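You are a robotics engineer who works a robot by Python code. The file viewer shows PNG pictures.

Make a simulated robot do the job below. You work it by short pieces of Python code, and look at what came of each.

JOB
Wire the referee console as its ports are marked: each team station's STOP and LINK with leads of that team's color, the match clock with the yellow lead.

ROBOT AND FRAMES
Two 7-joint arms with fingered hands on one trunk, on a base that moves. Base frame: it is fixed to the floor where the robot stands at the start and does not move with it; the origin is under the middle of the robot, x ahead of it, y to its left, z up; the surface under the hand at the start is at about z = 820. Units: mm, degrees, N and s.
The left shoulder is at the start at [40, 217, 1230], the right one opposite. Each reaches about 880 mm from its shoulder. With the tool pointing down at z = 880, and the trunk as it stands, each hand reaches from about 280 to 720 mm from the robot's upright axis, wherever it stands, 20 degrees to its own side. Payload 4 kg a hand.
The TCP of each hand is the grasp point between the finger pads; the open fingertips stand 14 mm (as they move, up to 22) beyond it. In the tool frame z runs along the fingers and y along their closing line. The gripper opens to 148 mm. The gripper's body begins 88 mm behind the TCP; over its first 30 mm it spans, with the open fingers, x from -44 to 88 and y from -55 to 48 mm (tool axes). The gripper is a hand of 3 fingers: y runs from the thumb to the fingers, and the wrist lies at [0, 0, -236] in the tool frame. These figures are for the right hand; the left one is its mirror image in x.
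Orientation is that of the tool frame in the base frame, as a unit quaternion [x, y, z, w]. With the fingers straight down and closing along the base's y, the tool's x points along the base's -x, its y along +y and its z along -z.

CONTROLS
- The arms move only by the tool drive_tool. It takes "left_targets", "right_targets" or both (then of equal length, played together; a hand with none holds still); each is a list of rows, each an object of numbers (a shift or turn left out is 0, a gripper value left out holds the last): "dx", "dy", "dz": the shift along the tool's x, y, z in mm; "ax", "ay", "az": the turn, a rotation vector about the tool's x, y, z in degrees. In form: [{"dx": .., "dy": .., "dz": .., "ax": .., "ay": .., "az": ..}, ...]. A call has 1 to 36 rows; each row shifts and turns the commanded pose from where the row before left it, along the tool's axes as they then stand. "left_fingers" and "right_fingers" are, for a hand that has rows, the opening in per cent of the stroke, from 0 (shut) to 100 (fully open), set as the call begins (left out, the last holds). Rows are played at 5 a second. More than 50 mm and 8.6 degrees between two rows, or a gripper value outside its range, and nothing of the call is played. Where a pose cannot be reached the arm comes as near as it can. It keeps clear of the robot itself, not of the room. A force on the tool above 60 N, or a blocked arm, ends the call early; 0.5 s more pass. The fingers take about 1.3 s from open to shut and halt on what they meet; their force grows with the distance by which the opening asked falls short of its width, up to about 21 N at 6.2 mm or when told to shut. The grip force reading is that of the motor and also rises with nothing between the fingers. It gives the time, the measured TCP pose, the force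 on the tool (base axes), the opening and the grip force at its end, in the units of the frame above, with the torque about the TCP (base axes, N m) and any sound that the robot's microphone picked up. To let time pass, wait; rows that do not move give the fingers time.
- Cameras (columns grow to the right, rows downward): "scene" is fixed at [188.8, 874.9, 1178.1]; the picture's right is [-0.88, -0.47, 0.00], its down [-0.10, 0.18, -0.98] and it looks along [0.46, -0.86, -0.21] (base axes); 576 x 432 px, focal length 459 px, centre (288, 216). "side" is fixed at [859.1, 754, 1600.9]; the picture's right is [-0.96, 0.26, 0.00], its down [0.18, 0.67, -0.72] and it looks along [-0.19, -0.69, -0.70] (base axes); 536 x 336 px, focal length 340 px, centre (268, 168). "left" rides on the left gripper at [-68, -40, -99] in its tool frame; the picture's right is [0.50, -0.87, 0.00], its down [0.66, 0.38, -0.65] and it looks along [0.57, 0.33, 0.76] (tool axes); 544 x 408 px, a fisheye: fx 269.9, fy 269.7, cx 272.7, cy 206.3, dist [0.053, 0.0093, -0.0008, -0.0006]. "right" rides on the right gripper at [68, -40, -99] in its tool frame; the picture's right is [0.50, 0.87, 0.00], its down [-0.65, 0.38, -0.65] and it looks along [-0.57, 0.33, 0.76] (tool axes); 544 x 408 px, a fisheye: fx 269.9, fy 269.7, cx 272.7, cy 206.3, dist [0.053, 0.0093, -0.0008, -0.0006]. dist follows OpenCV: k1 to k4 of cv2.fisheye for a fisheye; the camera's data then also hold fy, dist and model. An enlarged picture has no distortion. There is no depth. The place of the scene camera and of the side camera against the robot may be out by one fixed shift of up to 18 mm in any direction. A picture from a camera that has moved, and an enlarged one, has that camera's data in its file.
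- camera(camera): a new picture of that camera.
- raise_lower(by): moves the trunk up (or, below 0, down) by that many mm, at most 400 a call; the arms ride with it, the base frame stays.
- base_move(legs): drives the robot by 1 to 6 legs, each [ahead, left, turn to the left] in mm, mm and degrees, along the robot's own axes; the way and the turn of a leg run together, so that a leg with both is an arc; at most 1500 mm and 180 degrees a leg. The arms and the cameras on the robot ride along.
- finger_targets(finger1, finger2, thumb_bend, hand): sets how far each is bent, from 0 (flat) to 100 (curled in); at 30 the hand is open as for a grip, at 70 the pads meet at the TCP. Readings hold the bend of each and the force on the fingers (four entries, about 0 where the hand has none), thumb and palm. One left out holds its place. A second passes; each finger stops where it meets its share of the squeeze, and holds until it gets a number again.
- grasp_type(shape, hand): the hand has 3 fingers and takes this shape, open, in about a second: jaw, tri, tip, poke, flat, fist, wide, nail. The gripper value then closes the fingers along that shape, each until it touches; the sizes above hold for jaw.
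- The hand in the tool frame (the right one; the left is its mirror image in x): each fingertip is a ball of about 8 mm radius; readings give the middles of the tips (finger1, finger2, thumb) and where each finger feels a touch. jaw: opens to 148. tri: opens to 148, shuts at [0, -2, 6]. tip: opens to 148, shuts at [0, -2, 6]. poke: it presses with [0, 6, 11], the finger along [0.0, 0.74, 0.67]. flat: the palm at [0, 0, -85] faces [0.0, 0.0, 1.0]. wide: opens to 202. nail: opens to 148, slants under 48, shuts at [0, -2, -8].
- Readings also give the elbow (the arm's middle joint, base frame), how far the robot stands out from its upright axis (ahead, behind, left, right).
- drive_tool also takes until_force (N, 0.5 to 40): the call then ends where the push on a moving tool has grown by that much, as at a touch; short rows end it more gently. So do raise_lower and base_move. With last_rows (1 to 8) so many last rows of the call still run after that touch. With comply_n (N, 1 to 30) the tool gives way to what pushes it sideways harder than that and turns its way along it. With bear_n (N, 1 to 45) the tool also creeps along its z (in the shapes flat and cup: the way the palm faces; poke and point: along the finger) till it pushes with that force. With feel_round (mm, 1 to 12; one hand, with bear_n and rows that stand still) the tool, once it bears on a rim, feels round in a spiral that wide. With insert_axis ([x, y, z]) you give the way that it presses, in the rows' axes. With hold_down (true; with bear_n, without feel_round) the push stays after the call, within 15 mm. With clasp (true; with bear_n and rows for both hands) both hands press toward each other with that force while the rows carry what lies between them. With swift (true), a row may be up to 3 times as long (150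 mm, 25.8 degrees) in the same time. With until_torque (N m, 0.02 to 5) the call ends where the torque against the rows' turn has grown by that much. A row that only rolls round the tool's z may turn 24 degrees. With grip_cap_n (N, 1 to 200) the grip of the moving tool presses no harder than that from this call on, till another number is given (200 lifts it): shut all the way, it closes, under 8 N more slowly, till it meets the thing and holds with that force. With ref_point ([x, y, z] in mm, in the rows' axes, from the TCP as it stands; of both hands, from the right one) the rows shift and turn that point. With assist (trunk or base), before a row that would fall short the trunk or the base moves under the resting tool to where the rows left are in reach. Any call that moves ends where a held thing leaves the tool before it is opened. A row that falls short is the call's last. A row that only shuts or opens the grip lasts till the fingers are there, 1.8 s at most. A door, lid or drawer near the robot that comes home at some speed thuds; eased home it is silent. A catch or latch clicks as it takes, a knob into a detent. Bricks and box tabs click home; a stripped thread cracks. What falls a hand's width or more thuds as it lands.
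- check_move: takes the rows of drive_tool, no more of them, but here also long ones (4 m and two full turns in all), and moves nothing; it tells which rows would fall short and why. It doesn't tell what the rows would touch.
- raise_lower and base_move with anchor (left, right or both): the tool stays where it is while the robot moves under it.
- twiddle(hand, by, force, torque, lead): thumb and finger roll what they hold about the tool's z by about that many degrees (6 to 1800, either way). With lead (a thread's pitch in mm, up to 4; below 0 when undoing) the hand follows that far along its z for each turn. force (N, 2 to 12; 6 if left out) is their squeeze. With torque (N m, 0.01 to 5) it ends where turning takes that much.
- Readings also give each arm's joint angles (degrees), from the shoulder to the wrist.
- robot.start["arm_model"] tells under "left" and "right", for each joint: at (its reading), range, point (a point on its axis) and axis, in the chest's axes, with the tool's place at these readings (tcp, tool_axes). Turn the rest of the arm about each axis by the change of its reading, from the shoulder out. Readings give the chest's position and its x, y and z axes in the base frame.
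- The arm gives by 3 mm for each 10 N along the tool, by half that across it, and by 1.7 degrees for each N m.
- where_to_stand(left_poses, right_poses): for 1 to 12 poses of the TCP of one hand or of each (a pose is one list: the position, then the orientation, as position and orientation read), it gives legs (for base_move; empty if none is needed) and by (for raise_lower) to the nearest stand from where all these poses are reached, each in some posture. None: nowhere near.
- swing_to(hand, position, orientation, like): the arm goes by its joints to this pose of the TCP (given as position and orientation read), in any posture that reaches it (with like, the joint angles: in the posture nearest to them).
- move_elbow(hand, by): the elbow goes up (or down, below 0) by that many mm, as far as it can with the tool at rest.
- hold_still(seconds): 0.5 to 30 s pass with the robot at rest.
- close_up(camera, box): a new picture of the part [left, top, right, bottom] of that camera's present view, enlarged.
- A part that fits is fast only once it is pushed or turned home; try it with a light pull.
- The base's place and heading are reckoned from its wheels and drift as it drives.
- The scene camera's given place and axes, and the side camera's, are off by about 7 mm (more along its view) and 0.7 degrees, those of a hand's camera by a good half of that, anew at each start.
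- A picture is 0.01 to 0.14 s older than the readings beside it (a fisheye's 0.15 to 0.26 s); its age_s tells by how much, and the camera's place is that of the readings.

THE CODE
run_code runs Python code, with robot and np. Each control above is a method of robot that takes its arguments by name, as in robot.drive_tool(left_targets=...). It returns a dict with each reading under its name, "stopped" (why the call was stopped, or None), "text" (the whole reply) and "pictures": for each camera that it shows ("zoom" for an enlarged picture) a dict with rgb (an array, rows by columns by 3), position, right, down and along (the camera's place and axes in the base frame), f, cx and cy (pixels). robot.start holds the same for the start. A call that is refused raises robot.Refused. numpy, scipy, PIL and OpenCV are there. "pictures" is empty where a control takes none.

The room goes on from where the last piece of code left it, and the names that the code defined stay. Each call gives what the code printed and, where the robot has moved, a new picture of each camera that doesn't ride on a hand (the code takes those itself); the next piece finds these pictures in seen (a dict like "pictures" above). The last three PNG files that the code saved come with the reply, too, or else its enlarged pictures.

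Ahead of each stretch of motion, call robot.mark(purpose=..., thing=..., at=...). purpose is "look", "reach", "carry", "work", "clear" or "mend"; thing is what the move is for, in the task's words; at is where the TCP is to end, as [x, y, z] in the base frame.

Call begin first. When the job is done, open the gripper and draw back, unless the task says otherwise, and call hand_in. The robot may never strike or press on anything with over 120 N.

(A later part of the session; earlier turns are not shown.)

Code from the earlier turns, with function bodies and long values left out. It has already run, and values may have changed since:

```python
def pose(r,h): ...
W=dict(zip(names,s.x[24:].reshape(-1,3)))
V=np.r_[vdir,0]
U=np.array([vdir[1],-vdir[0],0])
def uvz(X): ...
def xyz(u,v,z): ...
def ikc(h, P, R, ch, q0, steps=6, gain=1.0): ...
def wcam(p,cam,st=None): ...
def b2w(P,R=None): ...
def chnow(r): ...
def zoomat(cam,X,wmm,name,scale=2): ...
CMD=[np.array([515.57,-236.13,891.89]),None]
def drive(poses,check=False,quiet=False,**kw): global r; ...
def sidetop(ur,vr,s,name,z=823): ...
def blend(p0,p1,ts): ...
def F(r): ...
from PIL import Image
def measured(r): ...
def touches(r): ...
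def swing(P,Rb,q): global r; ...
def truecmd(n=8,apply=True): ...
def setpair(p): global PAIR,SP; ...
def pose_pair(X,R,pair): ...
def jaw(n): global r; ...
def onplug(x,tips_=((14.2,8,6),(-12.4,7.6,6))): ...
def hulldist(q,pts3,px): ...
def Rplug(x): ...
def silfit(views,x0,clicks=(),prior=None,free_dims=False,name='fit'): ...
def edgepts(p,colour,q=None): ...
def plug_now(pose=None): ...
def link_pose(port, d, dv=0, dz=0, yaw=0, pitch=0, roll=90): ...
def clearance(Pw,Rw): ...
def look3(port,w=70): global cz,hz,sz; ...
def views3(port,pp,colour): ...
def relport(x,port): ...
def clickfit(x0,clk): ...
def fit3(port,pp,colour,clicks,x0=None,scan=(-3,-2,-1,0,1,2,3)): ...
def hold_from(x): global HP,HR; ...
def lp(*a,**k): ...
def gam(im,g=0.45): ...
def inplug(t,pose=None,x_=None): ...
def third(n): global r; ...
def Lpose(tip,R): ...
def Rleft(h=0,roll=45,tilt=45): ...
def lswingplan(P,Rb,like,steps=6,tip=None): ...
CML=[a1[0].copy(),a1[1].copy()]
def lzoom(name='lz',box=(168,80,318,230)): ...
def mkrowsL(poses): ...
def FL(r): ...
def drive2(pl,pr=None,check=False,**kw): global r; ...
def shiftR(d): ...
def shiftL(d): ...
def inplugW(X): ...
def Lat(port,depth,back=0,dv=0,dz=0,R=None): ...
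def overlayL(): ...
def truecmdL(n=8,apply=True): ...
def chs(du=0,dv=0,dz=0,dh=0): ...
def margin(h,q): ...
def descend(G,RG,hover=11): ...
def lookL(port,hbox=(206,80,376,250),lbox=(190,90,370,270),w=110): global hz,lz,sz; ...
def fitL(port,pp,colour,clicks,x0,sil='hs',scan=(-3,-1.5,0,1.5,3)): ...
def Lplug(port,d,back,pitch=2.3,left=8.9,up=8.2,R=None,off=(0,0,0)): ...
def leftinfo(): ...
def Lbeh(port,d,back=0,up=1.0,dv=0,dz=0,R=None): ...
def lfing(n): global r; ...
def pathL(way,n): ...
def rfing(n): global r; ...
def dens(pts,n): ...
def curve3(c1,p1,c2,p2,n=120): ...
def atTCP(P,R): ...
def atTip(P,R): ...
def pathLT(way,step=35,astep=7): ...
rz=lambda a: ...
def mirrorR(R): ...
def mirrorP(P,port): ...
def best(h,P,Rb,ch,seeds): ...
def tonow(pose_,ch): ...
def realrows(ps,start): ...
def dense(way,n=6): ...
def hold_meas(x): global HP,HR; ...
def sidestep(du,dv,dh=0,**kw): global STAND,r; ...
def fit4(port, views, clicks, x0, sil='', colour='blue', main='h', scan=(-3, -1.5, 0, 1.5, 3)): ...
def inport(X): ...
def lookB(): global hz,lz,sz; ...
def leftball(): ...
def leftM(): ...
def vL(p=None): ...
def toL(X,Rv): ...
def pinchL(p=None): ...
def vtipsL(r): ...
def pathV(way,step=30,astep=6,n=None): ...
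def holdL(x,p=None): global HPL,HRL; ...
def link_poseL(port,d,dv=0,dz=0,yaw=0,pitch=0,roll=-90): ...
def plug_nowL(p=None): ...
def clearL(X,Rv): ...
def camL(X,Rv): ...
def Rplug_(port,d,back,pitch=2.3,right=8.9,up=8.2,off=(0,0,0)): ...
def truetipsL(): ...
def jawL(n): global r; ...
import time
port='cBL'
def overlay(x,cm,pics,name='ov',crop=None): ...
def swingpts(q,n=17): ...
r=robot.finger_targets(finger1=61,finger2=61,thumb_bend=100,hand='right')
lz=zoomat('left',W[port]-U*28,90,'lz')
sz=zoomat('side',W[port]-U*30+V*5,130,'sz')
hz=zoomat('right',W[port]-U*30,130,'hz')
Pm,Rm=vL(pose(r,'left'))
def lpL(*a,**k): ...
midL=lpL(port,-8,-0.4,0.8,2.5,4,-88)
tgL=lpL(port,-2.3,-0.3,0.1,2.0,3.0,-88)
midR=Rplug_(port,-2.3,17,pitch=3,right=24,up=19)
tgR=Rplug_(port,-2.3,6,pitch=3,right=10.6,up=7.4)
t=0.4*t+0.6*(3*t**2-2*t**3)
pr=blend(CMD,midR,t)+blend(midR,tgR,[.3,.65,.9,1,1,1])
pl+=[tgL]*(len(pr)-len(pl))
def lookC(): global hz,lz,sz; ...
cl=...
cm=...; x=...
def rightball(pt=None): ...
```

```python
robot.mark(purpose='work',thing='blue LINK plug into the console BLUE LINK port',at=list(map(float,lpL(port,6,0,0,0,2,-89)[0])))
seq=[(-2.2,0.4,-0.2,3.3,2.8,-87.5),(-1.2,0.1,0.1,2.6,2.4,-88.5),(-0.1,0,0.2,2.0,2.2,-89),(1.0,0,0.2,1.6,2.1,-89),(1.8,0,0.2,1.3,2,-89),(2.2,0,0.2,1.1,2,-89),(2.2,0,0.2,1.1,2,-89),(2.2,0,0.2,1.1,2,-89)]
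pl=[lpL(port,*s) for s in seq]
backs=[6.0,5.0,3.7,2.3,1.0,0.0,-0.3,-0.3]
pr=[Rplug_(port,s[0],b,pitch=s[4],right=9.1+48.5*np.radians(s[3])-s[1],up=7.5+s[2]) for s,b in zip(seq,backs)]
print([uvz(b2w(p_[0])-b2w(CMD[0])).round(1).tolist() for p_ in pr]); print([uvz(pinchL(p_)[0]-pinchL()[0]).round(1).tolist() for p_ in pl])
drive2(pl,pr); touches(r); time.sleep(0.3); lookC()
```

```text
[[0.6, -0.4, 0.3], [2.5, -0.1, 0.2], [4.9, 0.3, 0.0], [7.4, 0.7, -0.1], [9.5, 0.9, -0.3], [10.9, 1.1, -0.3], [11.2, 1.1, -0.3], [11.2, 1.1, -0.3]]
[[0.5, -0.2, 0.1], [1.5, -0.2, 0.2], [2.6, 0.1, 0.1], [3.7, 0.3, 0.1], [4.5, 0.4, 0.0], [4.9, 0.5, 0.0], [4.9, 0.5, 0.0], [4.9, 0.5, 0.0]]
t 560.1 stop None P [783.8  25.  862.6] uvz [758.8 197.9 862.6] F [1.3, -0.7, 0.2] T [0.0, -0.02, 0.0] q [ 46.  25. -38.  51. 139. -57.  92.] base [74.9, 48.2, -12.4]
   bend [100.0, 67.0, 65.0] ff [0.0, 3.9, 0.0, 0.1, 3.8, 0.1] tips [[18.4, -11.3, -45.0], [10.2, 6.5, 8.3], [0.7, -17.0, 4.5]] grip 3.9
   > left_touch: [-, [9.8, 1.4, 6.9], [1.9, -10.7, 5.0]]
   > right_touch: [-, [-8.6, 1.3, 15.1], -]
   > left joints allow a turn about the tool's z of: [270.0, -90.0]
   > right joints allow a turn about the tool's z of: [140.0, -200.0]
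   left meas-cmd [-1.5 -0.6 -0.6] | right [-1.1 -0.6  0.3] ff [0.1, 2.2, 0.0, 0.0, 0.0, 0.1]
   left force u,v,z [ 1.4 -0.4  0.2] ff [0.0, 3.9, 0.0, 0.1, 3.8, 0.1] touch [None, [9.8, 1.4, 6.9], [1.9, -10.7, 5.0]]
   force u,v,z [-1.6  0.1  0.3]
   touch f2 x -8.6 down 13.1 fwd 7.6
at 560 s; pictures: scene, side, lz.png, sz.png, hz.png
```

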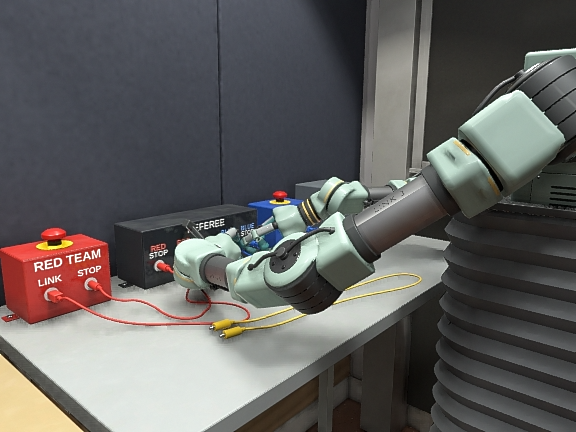

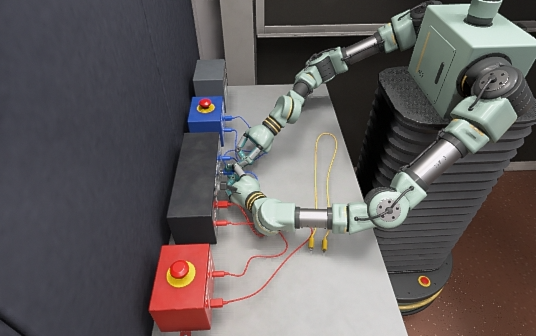

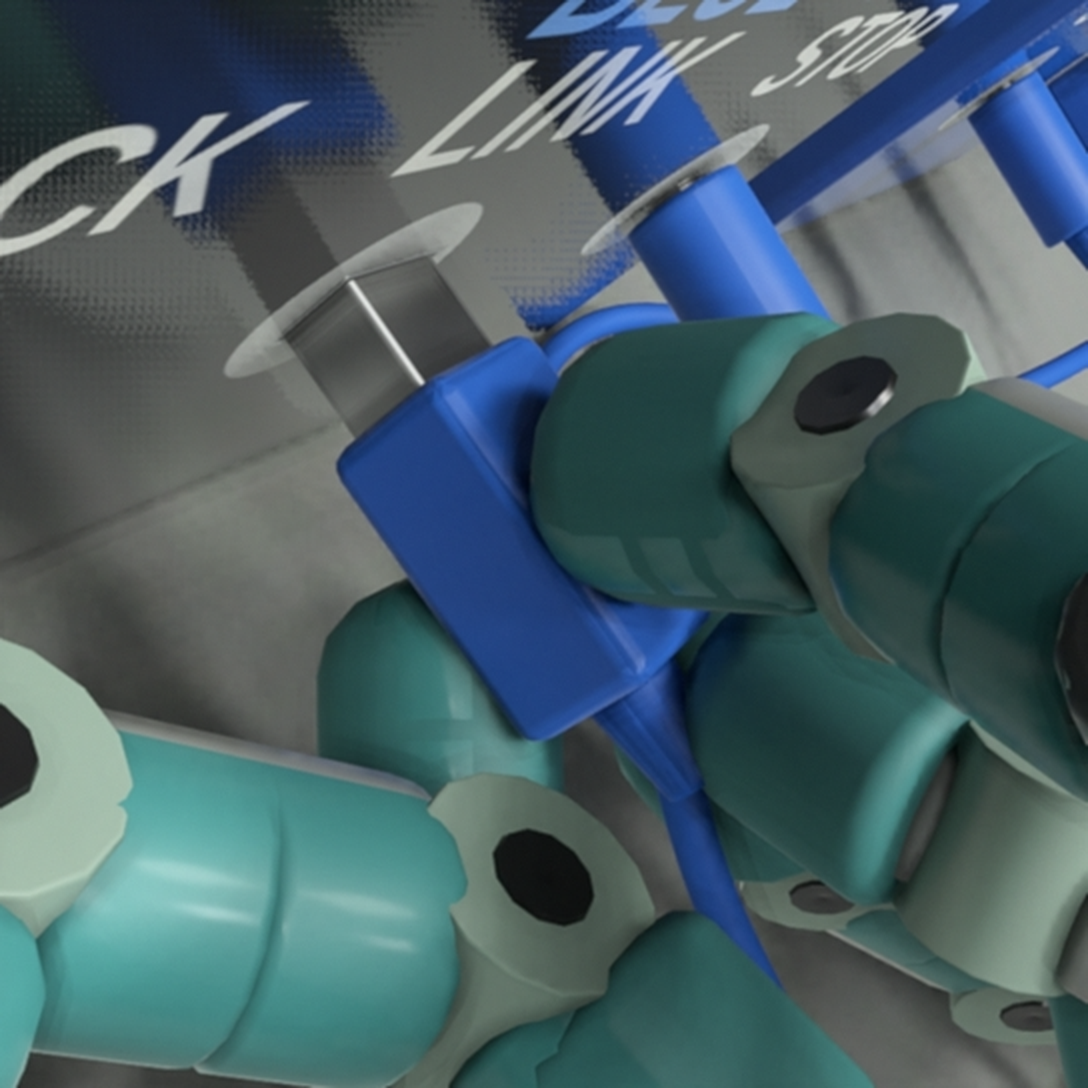

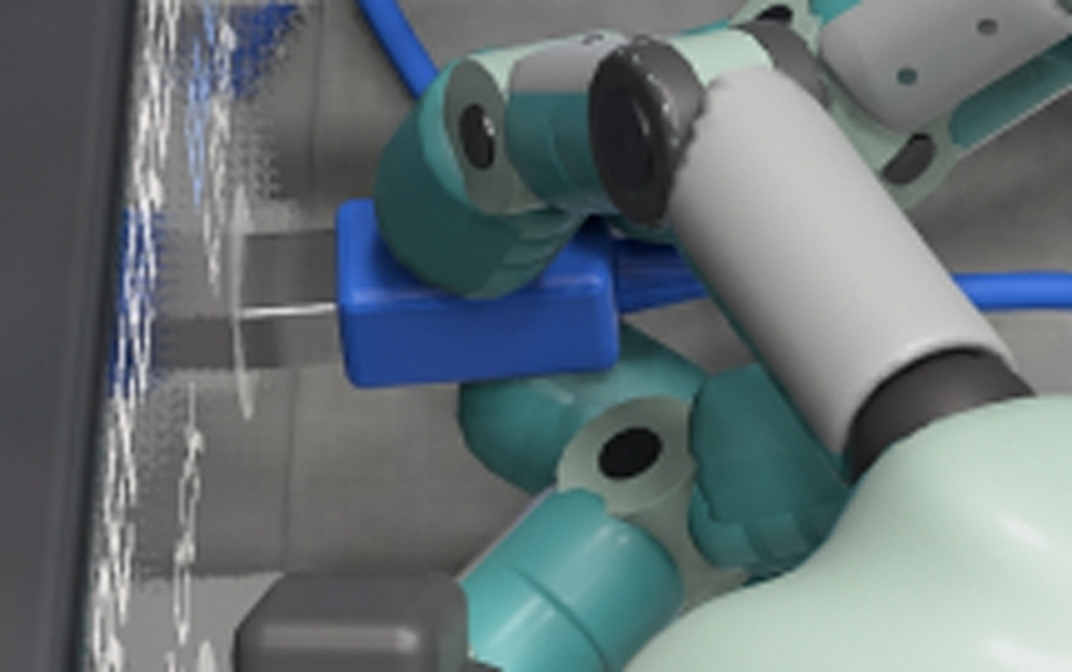

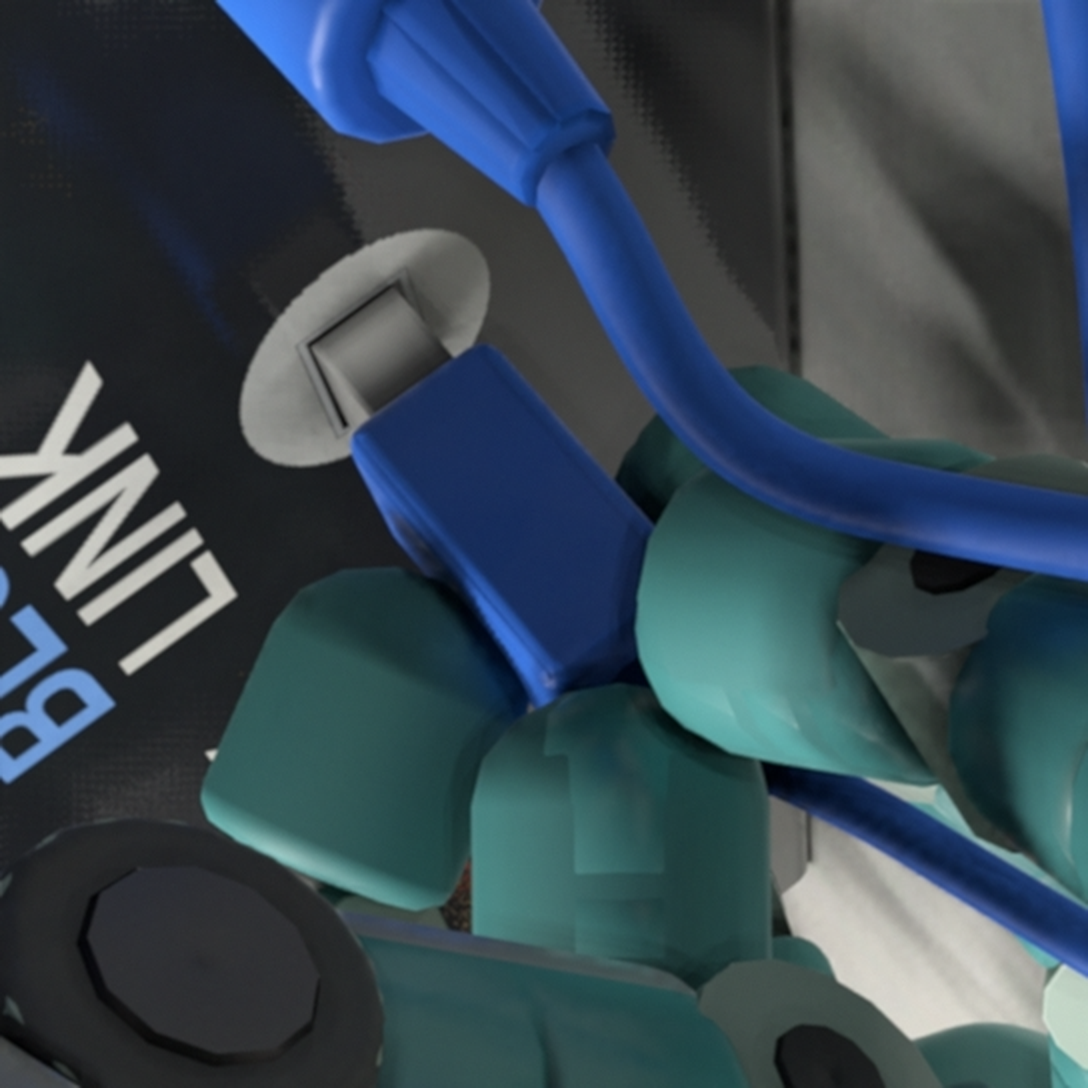

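```python
Rr_=[(0.8,-0.1,-0.2),(2.0,-0.1,-0.5),(3.4,0,-0.8),(4.8,0.1,-1.1),(6,0.2,-1.3),(6.6,0.2,-1.4),(6.6,0.2,-1.4),(6.6,0.2,-1.4)]
L=[(0.6,0,0),(1.5,0.1,0),(2.4,0.2,-0.1),(3.3,0.3,-0.2),(4.1,0.4,-0.3),(4.6,0.5,-0.3),(4.6,0.5,-0.3),(4.6,0.5,-0.3)]
drive2([shiftL(xyz(*d)) for d in L],[shiftR(xyz(*d)) for d in Rr_]); touches(r); time.sleep(0.3); lookC()
```

```text
t 562.4 stop None P [789.3  24.9 862.4] uvz [764.2 199.  862.4] F [-1.3, 0.1, -1.7] T [0.04, -0.05, 0.06] q [ 47.  24. -38.  49. 139. -58.  91.] base [74.9, 48.2, -12.4]
   bend [100.0, 66.0, 66.0] ff [0.0, 4.5, 0.0, 0.0, 2.8, 0.1] tips [[18.4, -11.3, -45.0], [10.1, 8.8, 8.2], [0.4, -15.9, 2.4]] grip 3.5
   > left_touch: [-, [8.9, 2.8, 7.0], [1.1, -9.9, 4.4]]
   > right_touch: [-, [-8.2, 9.7, 15.0], -]
   > left joints allow a turn about the tool's z of: [270.0, -90.0]
   > right joints allow a turn about the tool's z of: [140.0, -200.0]
   left meas-cmd [-0.7  0.  -0.5] | right [-0.7  0.4  1.6] ff [0.0, 2.6, 0.0, 0.1, 0.1, 0.1]
   left force u,v,z [-0.5  0.1 -2.5] ff [0.0, 4.5, 0.0, 0.0, 2.8, 0.1] touch [None, [8.9, 2.8, 7.0], [1.1, -9.9, 4.4]]
   force u,v,z [-4.  -0.9  4.2]
   touch f2 x -8.2 down 17.9 fwd 0.7
at 563 s; pictures: scene, side, lz.png, sz.png, hz.png
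```

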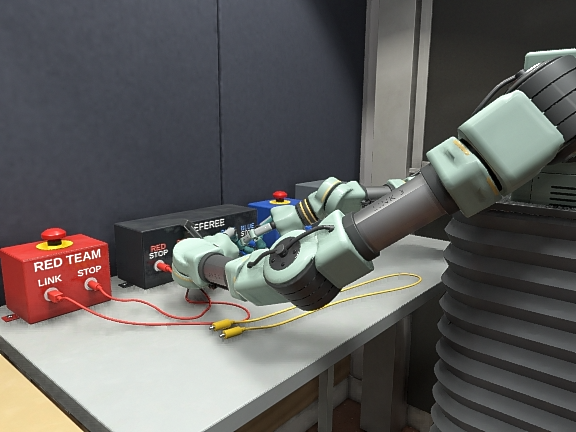

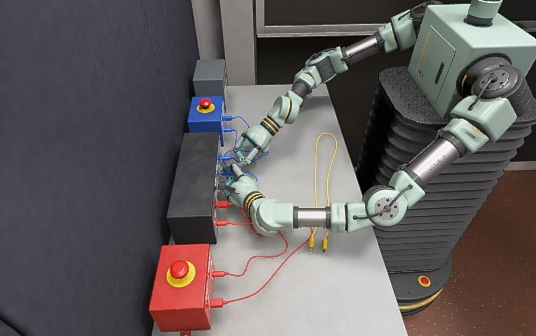

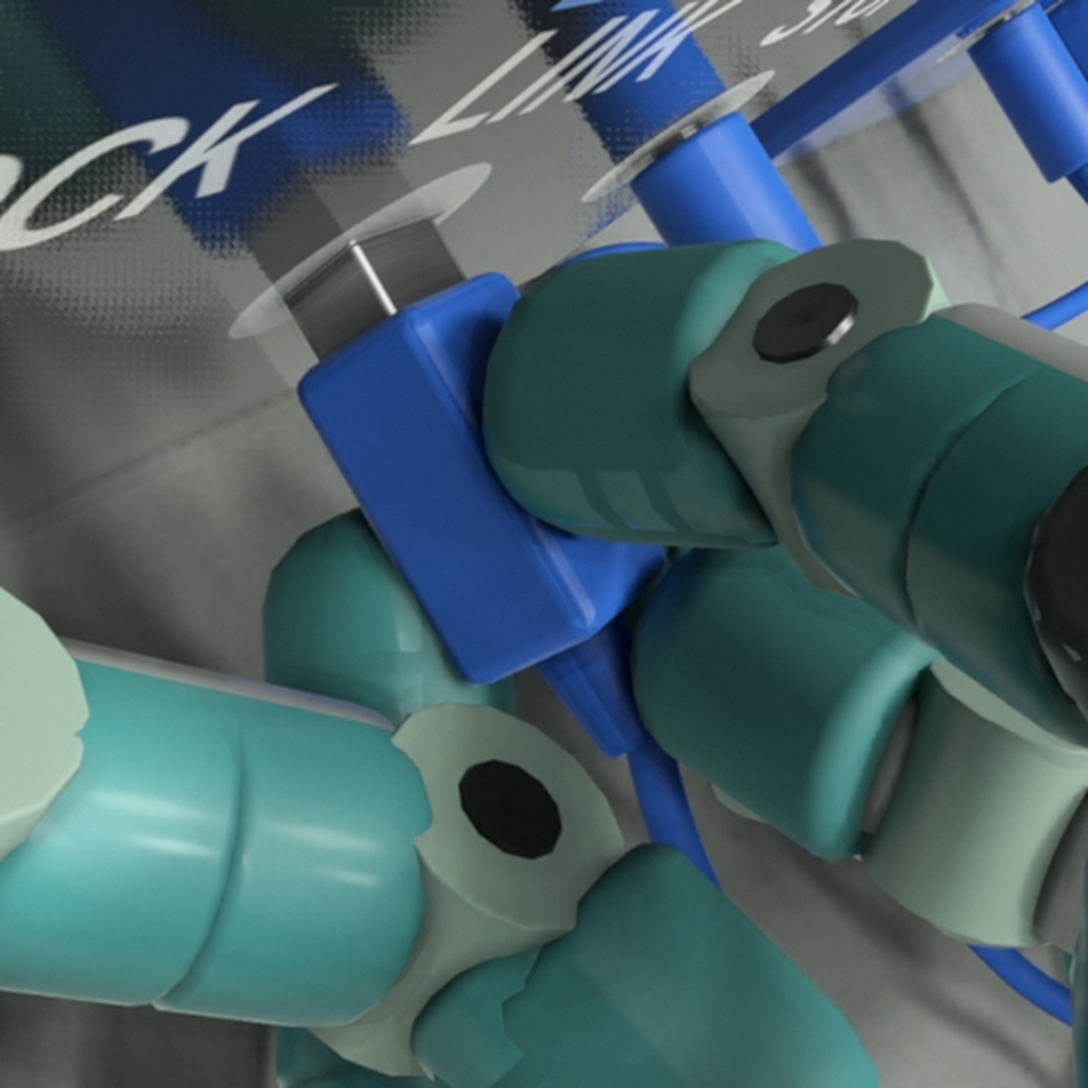

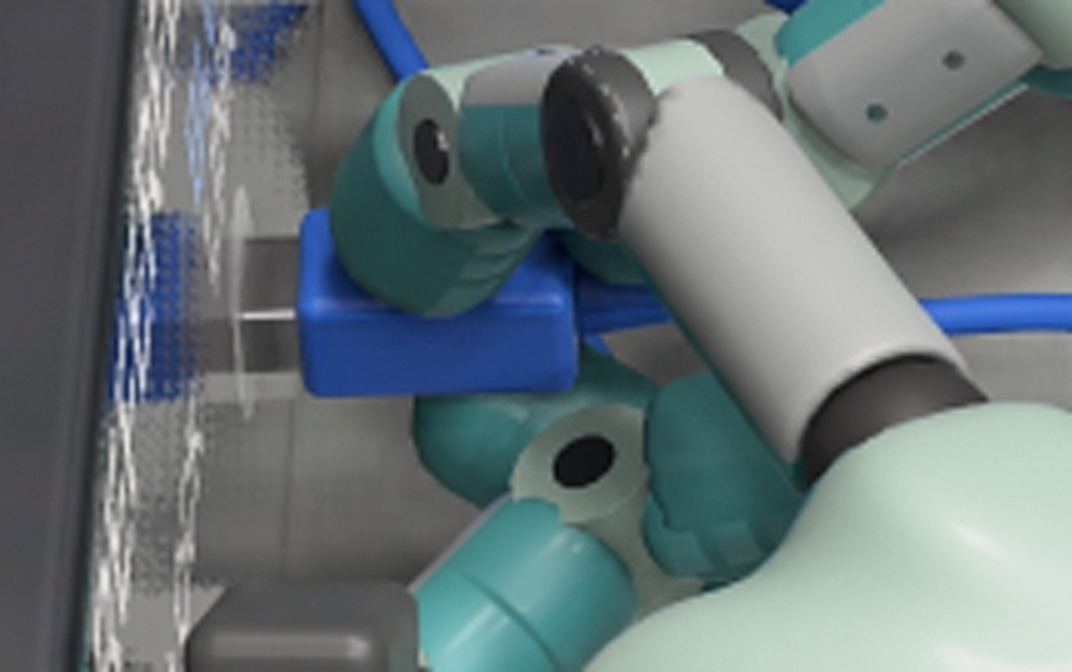

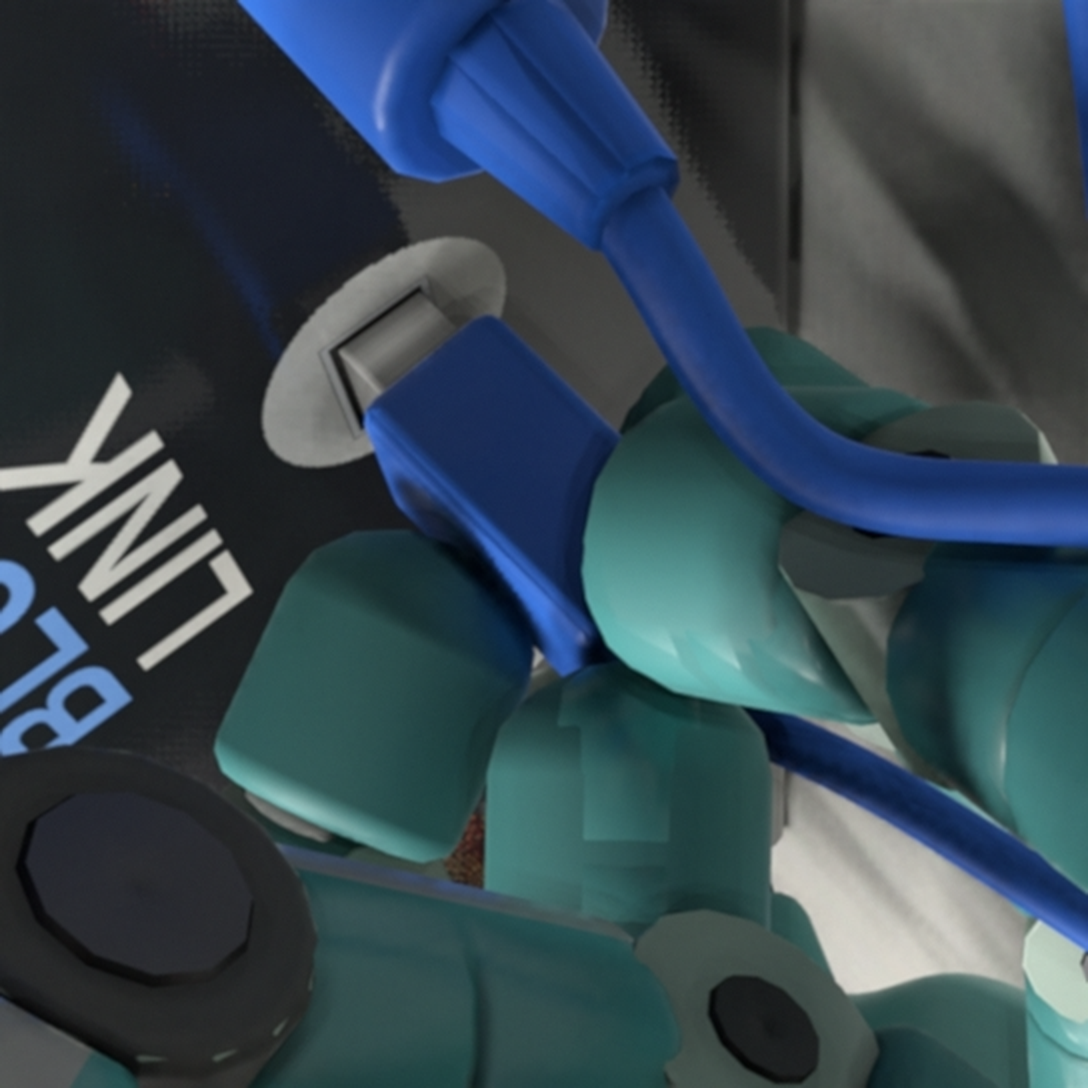

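```python
s1=zoomat('side',W['cRL']-U*60-V*30,260,'s1'); c1=zoomat('scene',W['cRL']-U*50,220,'c1')
pl_=robot.camera(camera='left')['pictures']['left']; Image.fromarray(pl_['rgb']).resize((1088,816)).save('l.png')
Pw,Rv=vL(); 
for k,p_ in {'f2PIP':(-36.2,21,-37),'f2MCP':(-31,18,-86),'thPIP':(36.2,21,-37),'f1MCP':(0,-36,-86),'f1PIP':(0,-30,-38),'palm':(0,0,-110),'wrist':(0,0,-236)}.items(): print(k,uvz(Pw+Rv@np.array(p_)).round())
```

```text
f2PIP [718. 215. 841.]
f2MCP [697. 257. 853.]
thPIP [741. 214. 909.]
f1MCP [749. 287. 869.]
f1PIP [770. 243. 862.]
palm [708. 287. 882.]
wrist [643. 392. 905.]
at 563 s; pictures: s1.png, c1.png, l.png
```

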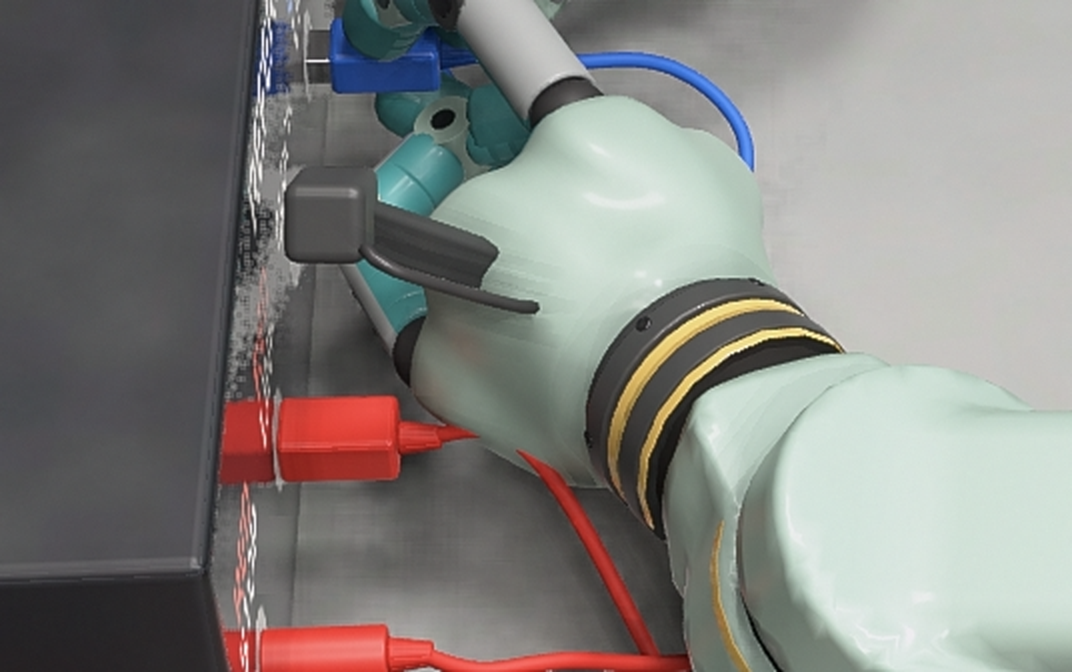

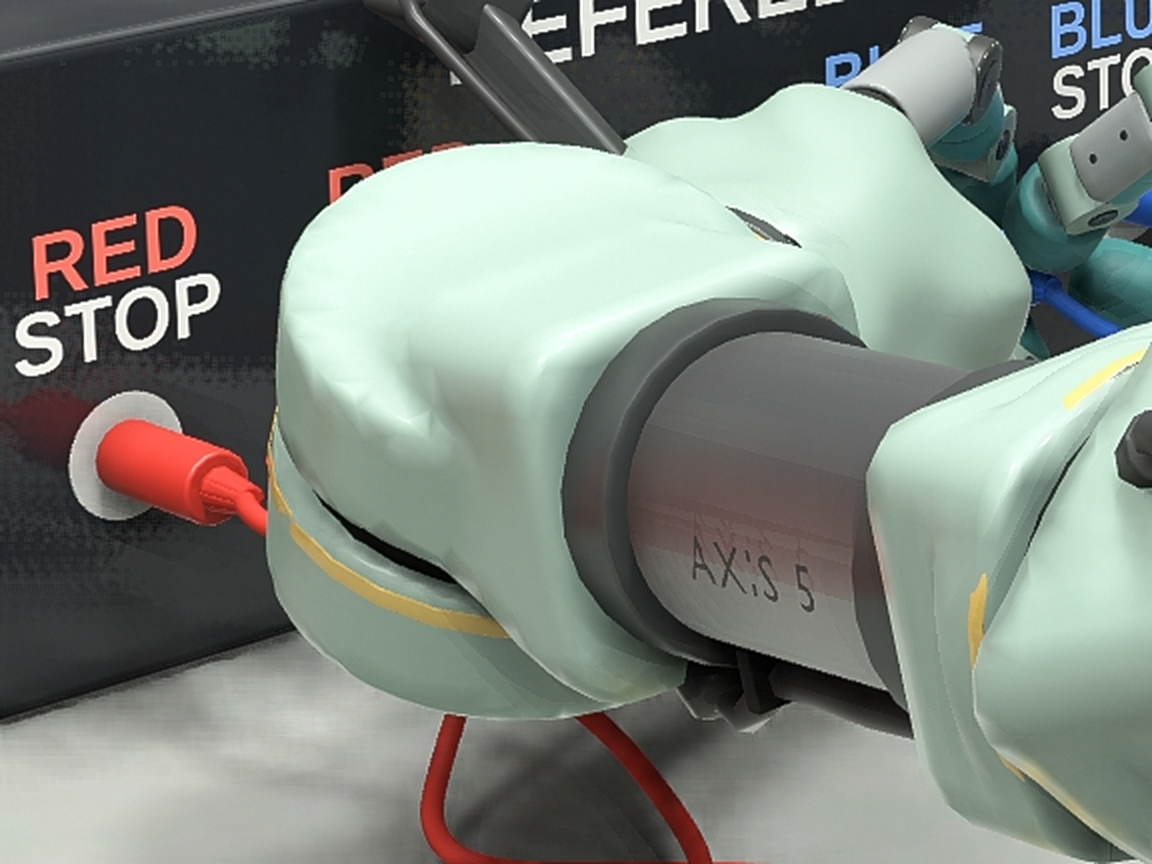

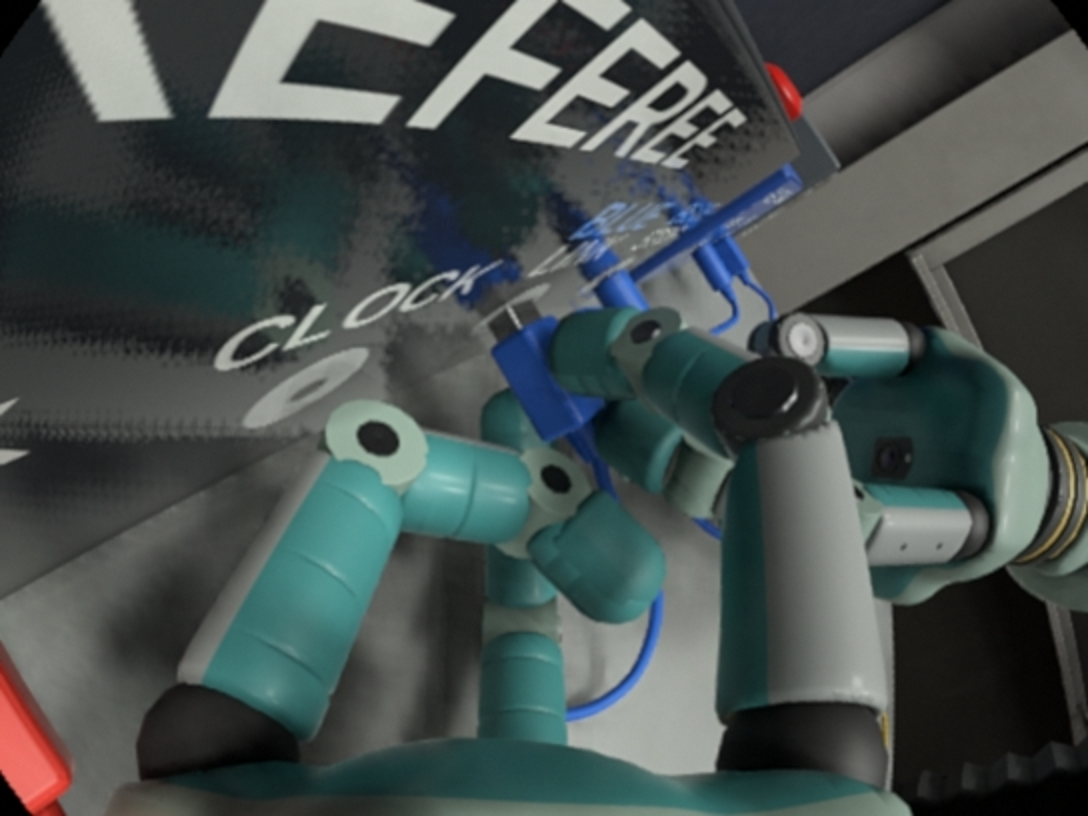

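```python
drive([shiftR(xyz(*d)) for d in ((-3,0,0.8),(-8,-0.5,2.5),(-13,-2,4),(-14,-2.5,4.3))]); F(r)
r=robot.finger_targets(finger2=63.3,thumb_bend=63.5,hand='left'); print(r['left_bend'],r['left_finger forces'],vtipsL(r).tolist()); time.sleep(0.3); lookC()
truecmd(); truecmdL()
cl=[('s',(14,-4,6),(299,316))]
```

```text
t 563.9 stop None P [750.2  -3.7 875.6] uvz [732.4 162.5 875.6] F [0.4, -0.3, -0.3] T [-0.03, 0.01, 0.01] q [ 60.  12. -76.  82.  33. -51. -64.] base [74.9, 48.2, -12.4]
   bend [69.0, 69.0, 100.0] ff [0.1, 0.0, 0.0, 0.0, 0.1, 0.0] tips [[8.0, 4.5, 6.0], [-8.9, 5.1, 6.3], [-0.4, 27.3, -39.7]] grip 0.0
   > left_touch: [-, [8.7, 1.8, 7.2], [2.0, -11.3, 4.7]]
   > right joints allow a turn about the tool's z of: [140.0, -200.0]
   pinch uvz [731.8 166.8 868.8] meas-cmd [ 1.5 -0.6 -0.3] rot [-0.2 -0.  -0. ]
   force u,v,z [ 0.5 -0.2 -0.3]
[100.0, 63.0, 63.0] [0.0, 0.2, 0.0, 0.0, 1.7, 0.1] [[0.6, 21.6, -45.0], [-17.3, 10.8, 5.6], [11.7, 7.0, -1.6]]
   true cmd - CMD [ 0.5 -0.1  0.4] sd 0.24
   true left cmd - CML [ 0.1  0.1 -0.2] sd 0.29
at 565 s; pictures: scene, side, lz.png, sz.png, hz.png
```

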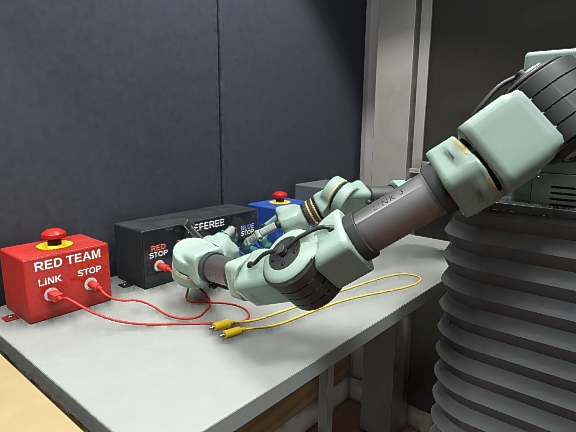

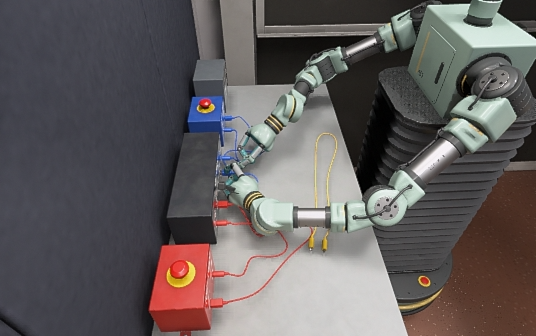

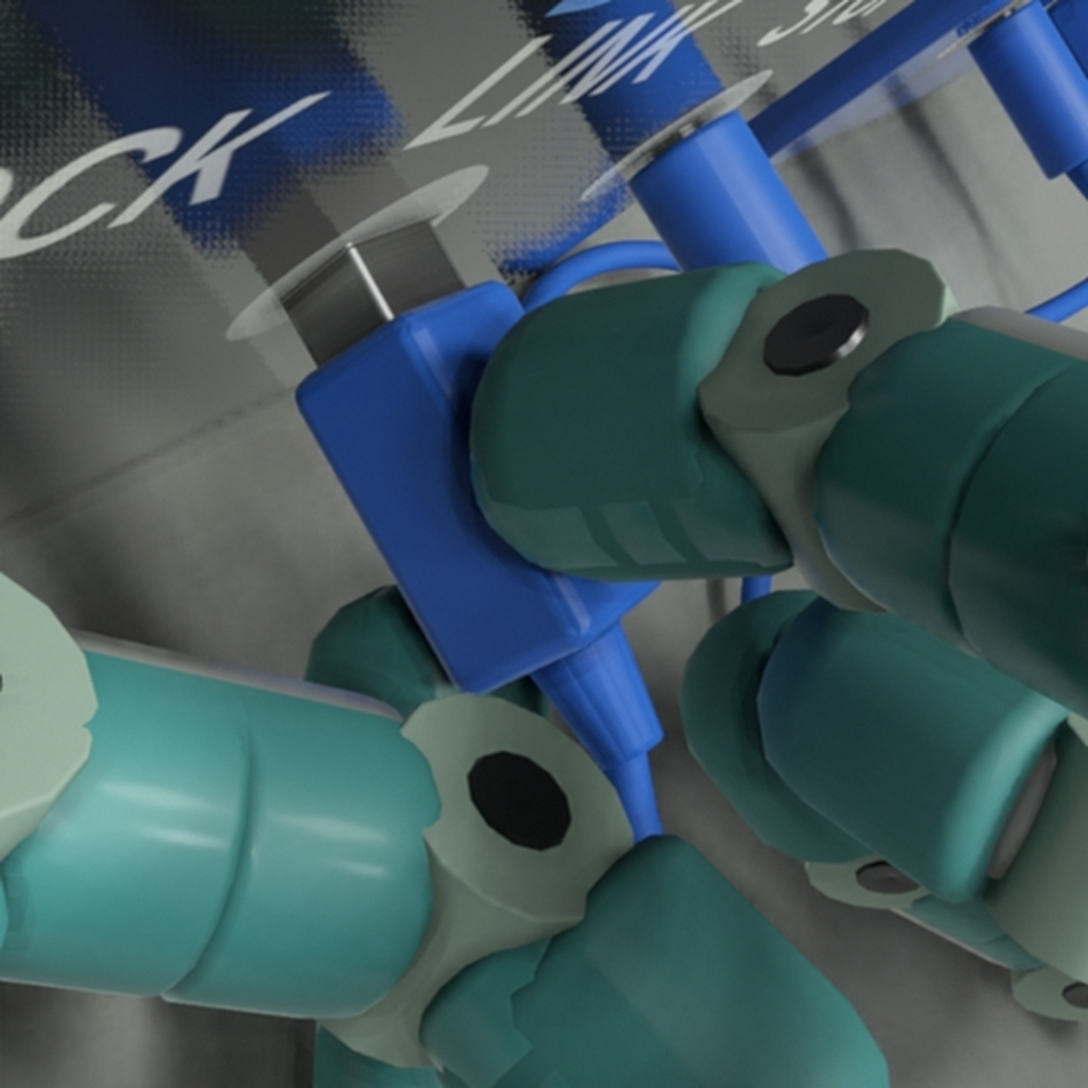

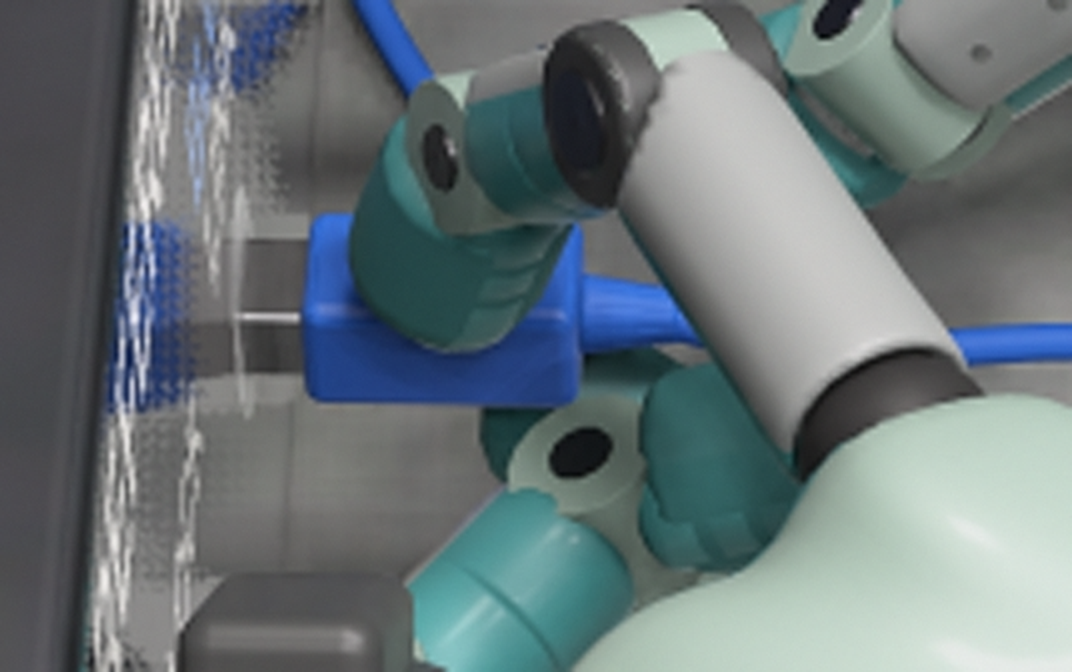

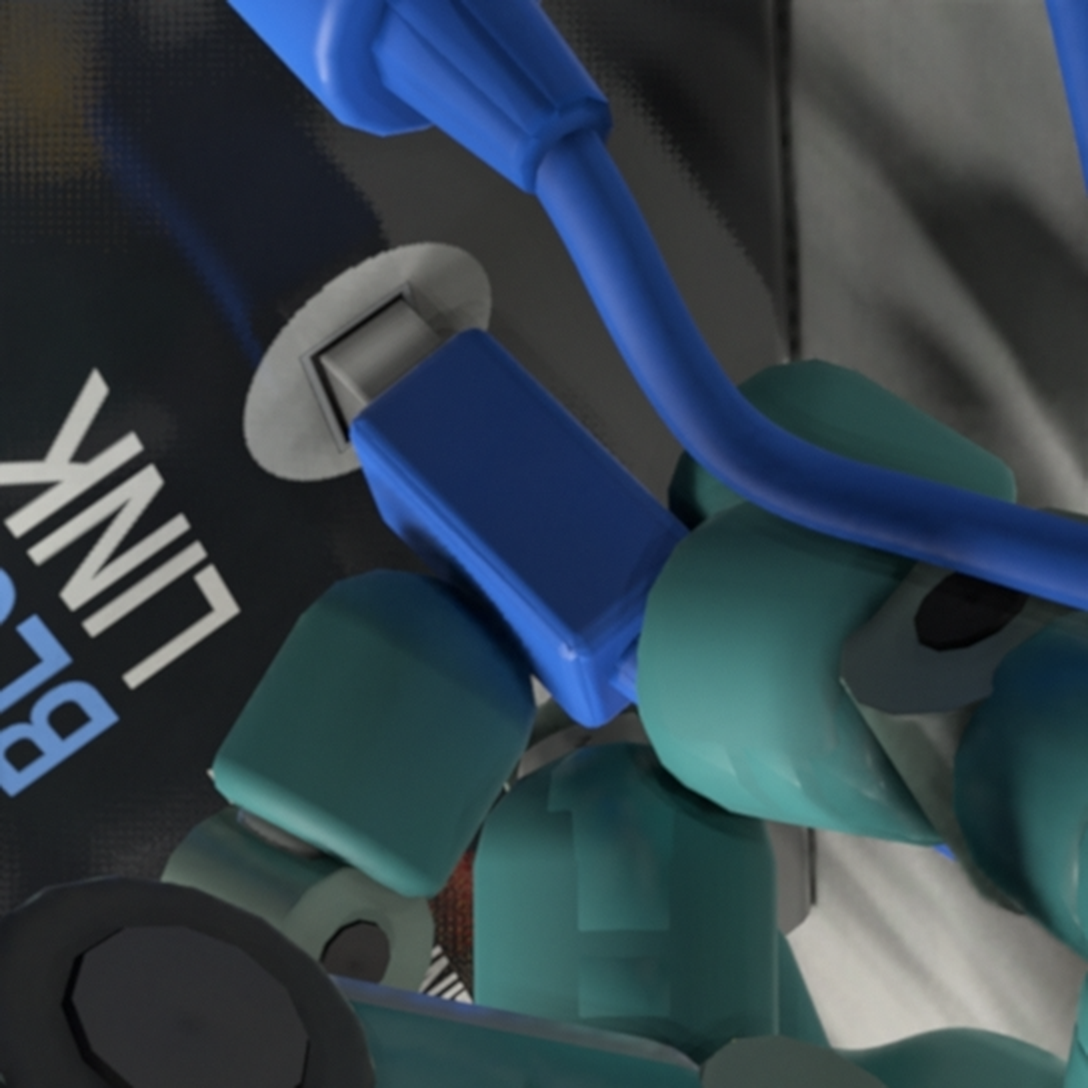

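```python
r=robot.finger_targets(thumb_bend=58,hand='left'); print(r['left_bend'],r['left_finger forces'],vtipsL(r).tolist(),r['left_touch']); time.sleep(0.3); lookC()
```

```text
Traceback (most recent call last):
  File "code393", line 1, in <module>
    r=robot.finger_targets(thumb_bend=58,hand='left'); print(r['left_bend'],r['left_finger forces'],vtipsL(r).tolist(),r['left_touch']); time.sleep(0.3); lookC()
                                                                                                                       ~^^^^^^^^^^^^^^
KeyError: 'left_touch'
at 567 s; pictures: scene, side
```

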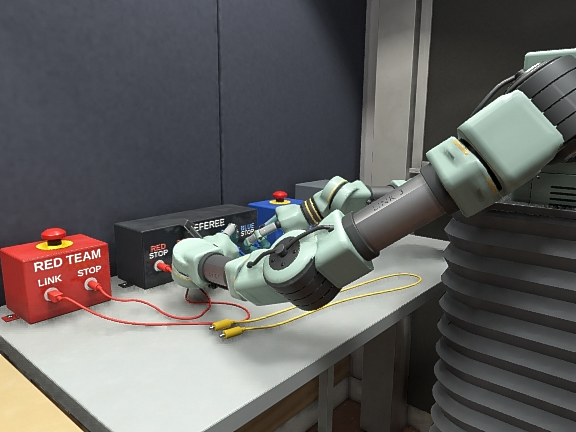

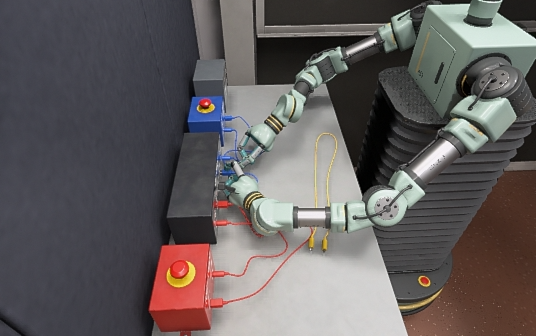

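```python
print(r['left_bend'],r['left_finger forces'],vtipsL(r).tolist()); lookC()
X0,R0=pinchL()
outL=[((-1,1.5,1.0),3),((-3,7,2),8),((-6,16,3),13),((-9,24,9),17),((-15,30,27),20),((-28,40,52),21),((-48,55,76),21),((-62,66,90),21),((-66,69,94),21)]
plo=[toL(X0+xyz(*d),rz(a)@R0) for d,a in outL]
ch=chnow(r); q=np.array(r['left_joint angles'])
for p_ in plo:
    Pw,Rv=vL(p_); q,e,el=ikc('left',*p_,ch,q,4)
    print({k:uvz(Pw+Rv@np.array(t)).round().astype(int).tolist() for k,t in {'f2':(-17.3,10.8,5.6),'f2PIP':(-38,22,-37),'thPIP':(40,23,-37),'f1MCP':(0,-36,-86),'wrist':(0,0,-236)}.items()},q.round().astype(int),uvz(b2w(el)).round())
Pr,Rr=b2w(*CMD); print('pusher f2 DIP,PIP',[uvz(Pr+Rr@np.array(t)).round() for t in ((-23,13,-7.5),(-36,21,-37),(-31,18,-86))])
```

```text
[100.0, 63.0, 57.0] [0.0, 0.0, 0.0, 0.1, 0.0, 0.1] [[0.6, 21.6, -45.0], [-17.3, 10.8, 5.6], [20.2, 11.4, -3.3]]
{'f2': [753, 186, 849], 'f2PIP': [714, 213, 840], 'thPIP': [738, 213, 914], 'f1MCP': [743, 287, 870], 'wrist': [632, 388, 906]} [ 44  24 -33  53 132 -55  95] [356. 410. 946.]
{'f2': [751, 191, 850], 'f2PIP': [710, 215, 841], 'thPIP': [734, 217, 915], 'f1MCP': [733, 291, 871], 'wrist': [613, 381, 907]} [ 39  24 -29  61 122 -47 100] [336. 415. 929.]
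{'f2': [749, 199, 851], 'f2PIP': [705, 219, 842], 'thPIP': [729, 224, 916], 'f1MCP': [721, 297, 872], 'wrist': [594, 377, 908]} [ 35  25 -26  68 111 -42 107] [318. 418. 914.]
{'f2': [746, 206, 857], 'f2PIP': [701, 224, 848], 'thPIP': [724, 230, 922], 'f1MCP': [711, 303, 878], 'wrist': [579, 373, 914]} [ 35  29 -33  74 107 -30 112] [309. 443. 922.]
{'f2': [740, 212, 875], 'f2PIP': [695, 227, 866], 'thPIP': [717, 234, 940], 'f1MCP': [701, 306, 896], 'wrist': [565, 370, 932]} [ 38  36 -44  81  98 -18 125] [307. 477. 946.]
{'f2': [727, 222, 900], 'f2PIP': [681, 236, 891], 'thPIP': [704, 244, 965], 'f1MCP': [686, 316, 921], 'wrist': [549, 377, 957]} [ 37  40 -43  88  83 -19 144] [296. 495. 953.]
{'f2': [707, 237, 924], 'f2PIP': [661, 251, 915], 'thPIP': [684, 259, 989], 'f1MCP': [666, 331, 945], 'wrist': [529, 392, 981]} [ 33  41 -35  95  79 -26 151] [277. 507. 949.]
{'f2': [693, 248, 938], 'f2PIP': [647, 262, 929], 'thPIP': [670, 270, 1003], 'f1MCP': [652, 342, 959], 'wrist': [515, 403, 995]} [ 29  42 -29  99  79 -31 153] [263. 510. 942.]
{'f2': [689, 251, 942], 'f2PIP': [643, 265, 933], 'thPIP': [666, 273, 1007], 'f1MCP': [648, 345, 963], 'wrist': [511, 406, 999]} [ 27  39 -23 100  80 -36 152] [258. 500. 930.]
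pusher f2 DIP,PIP [array([718., 179., 890.]), array([692., 177., 910.]), array([659., 148., 933.])]
at 567 s; pictures: lz.png, sz.png, hz.png
```

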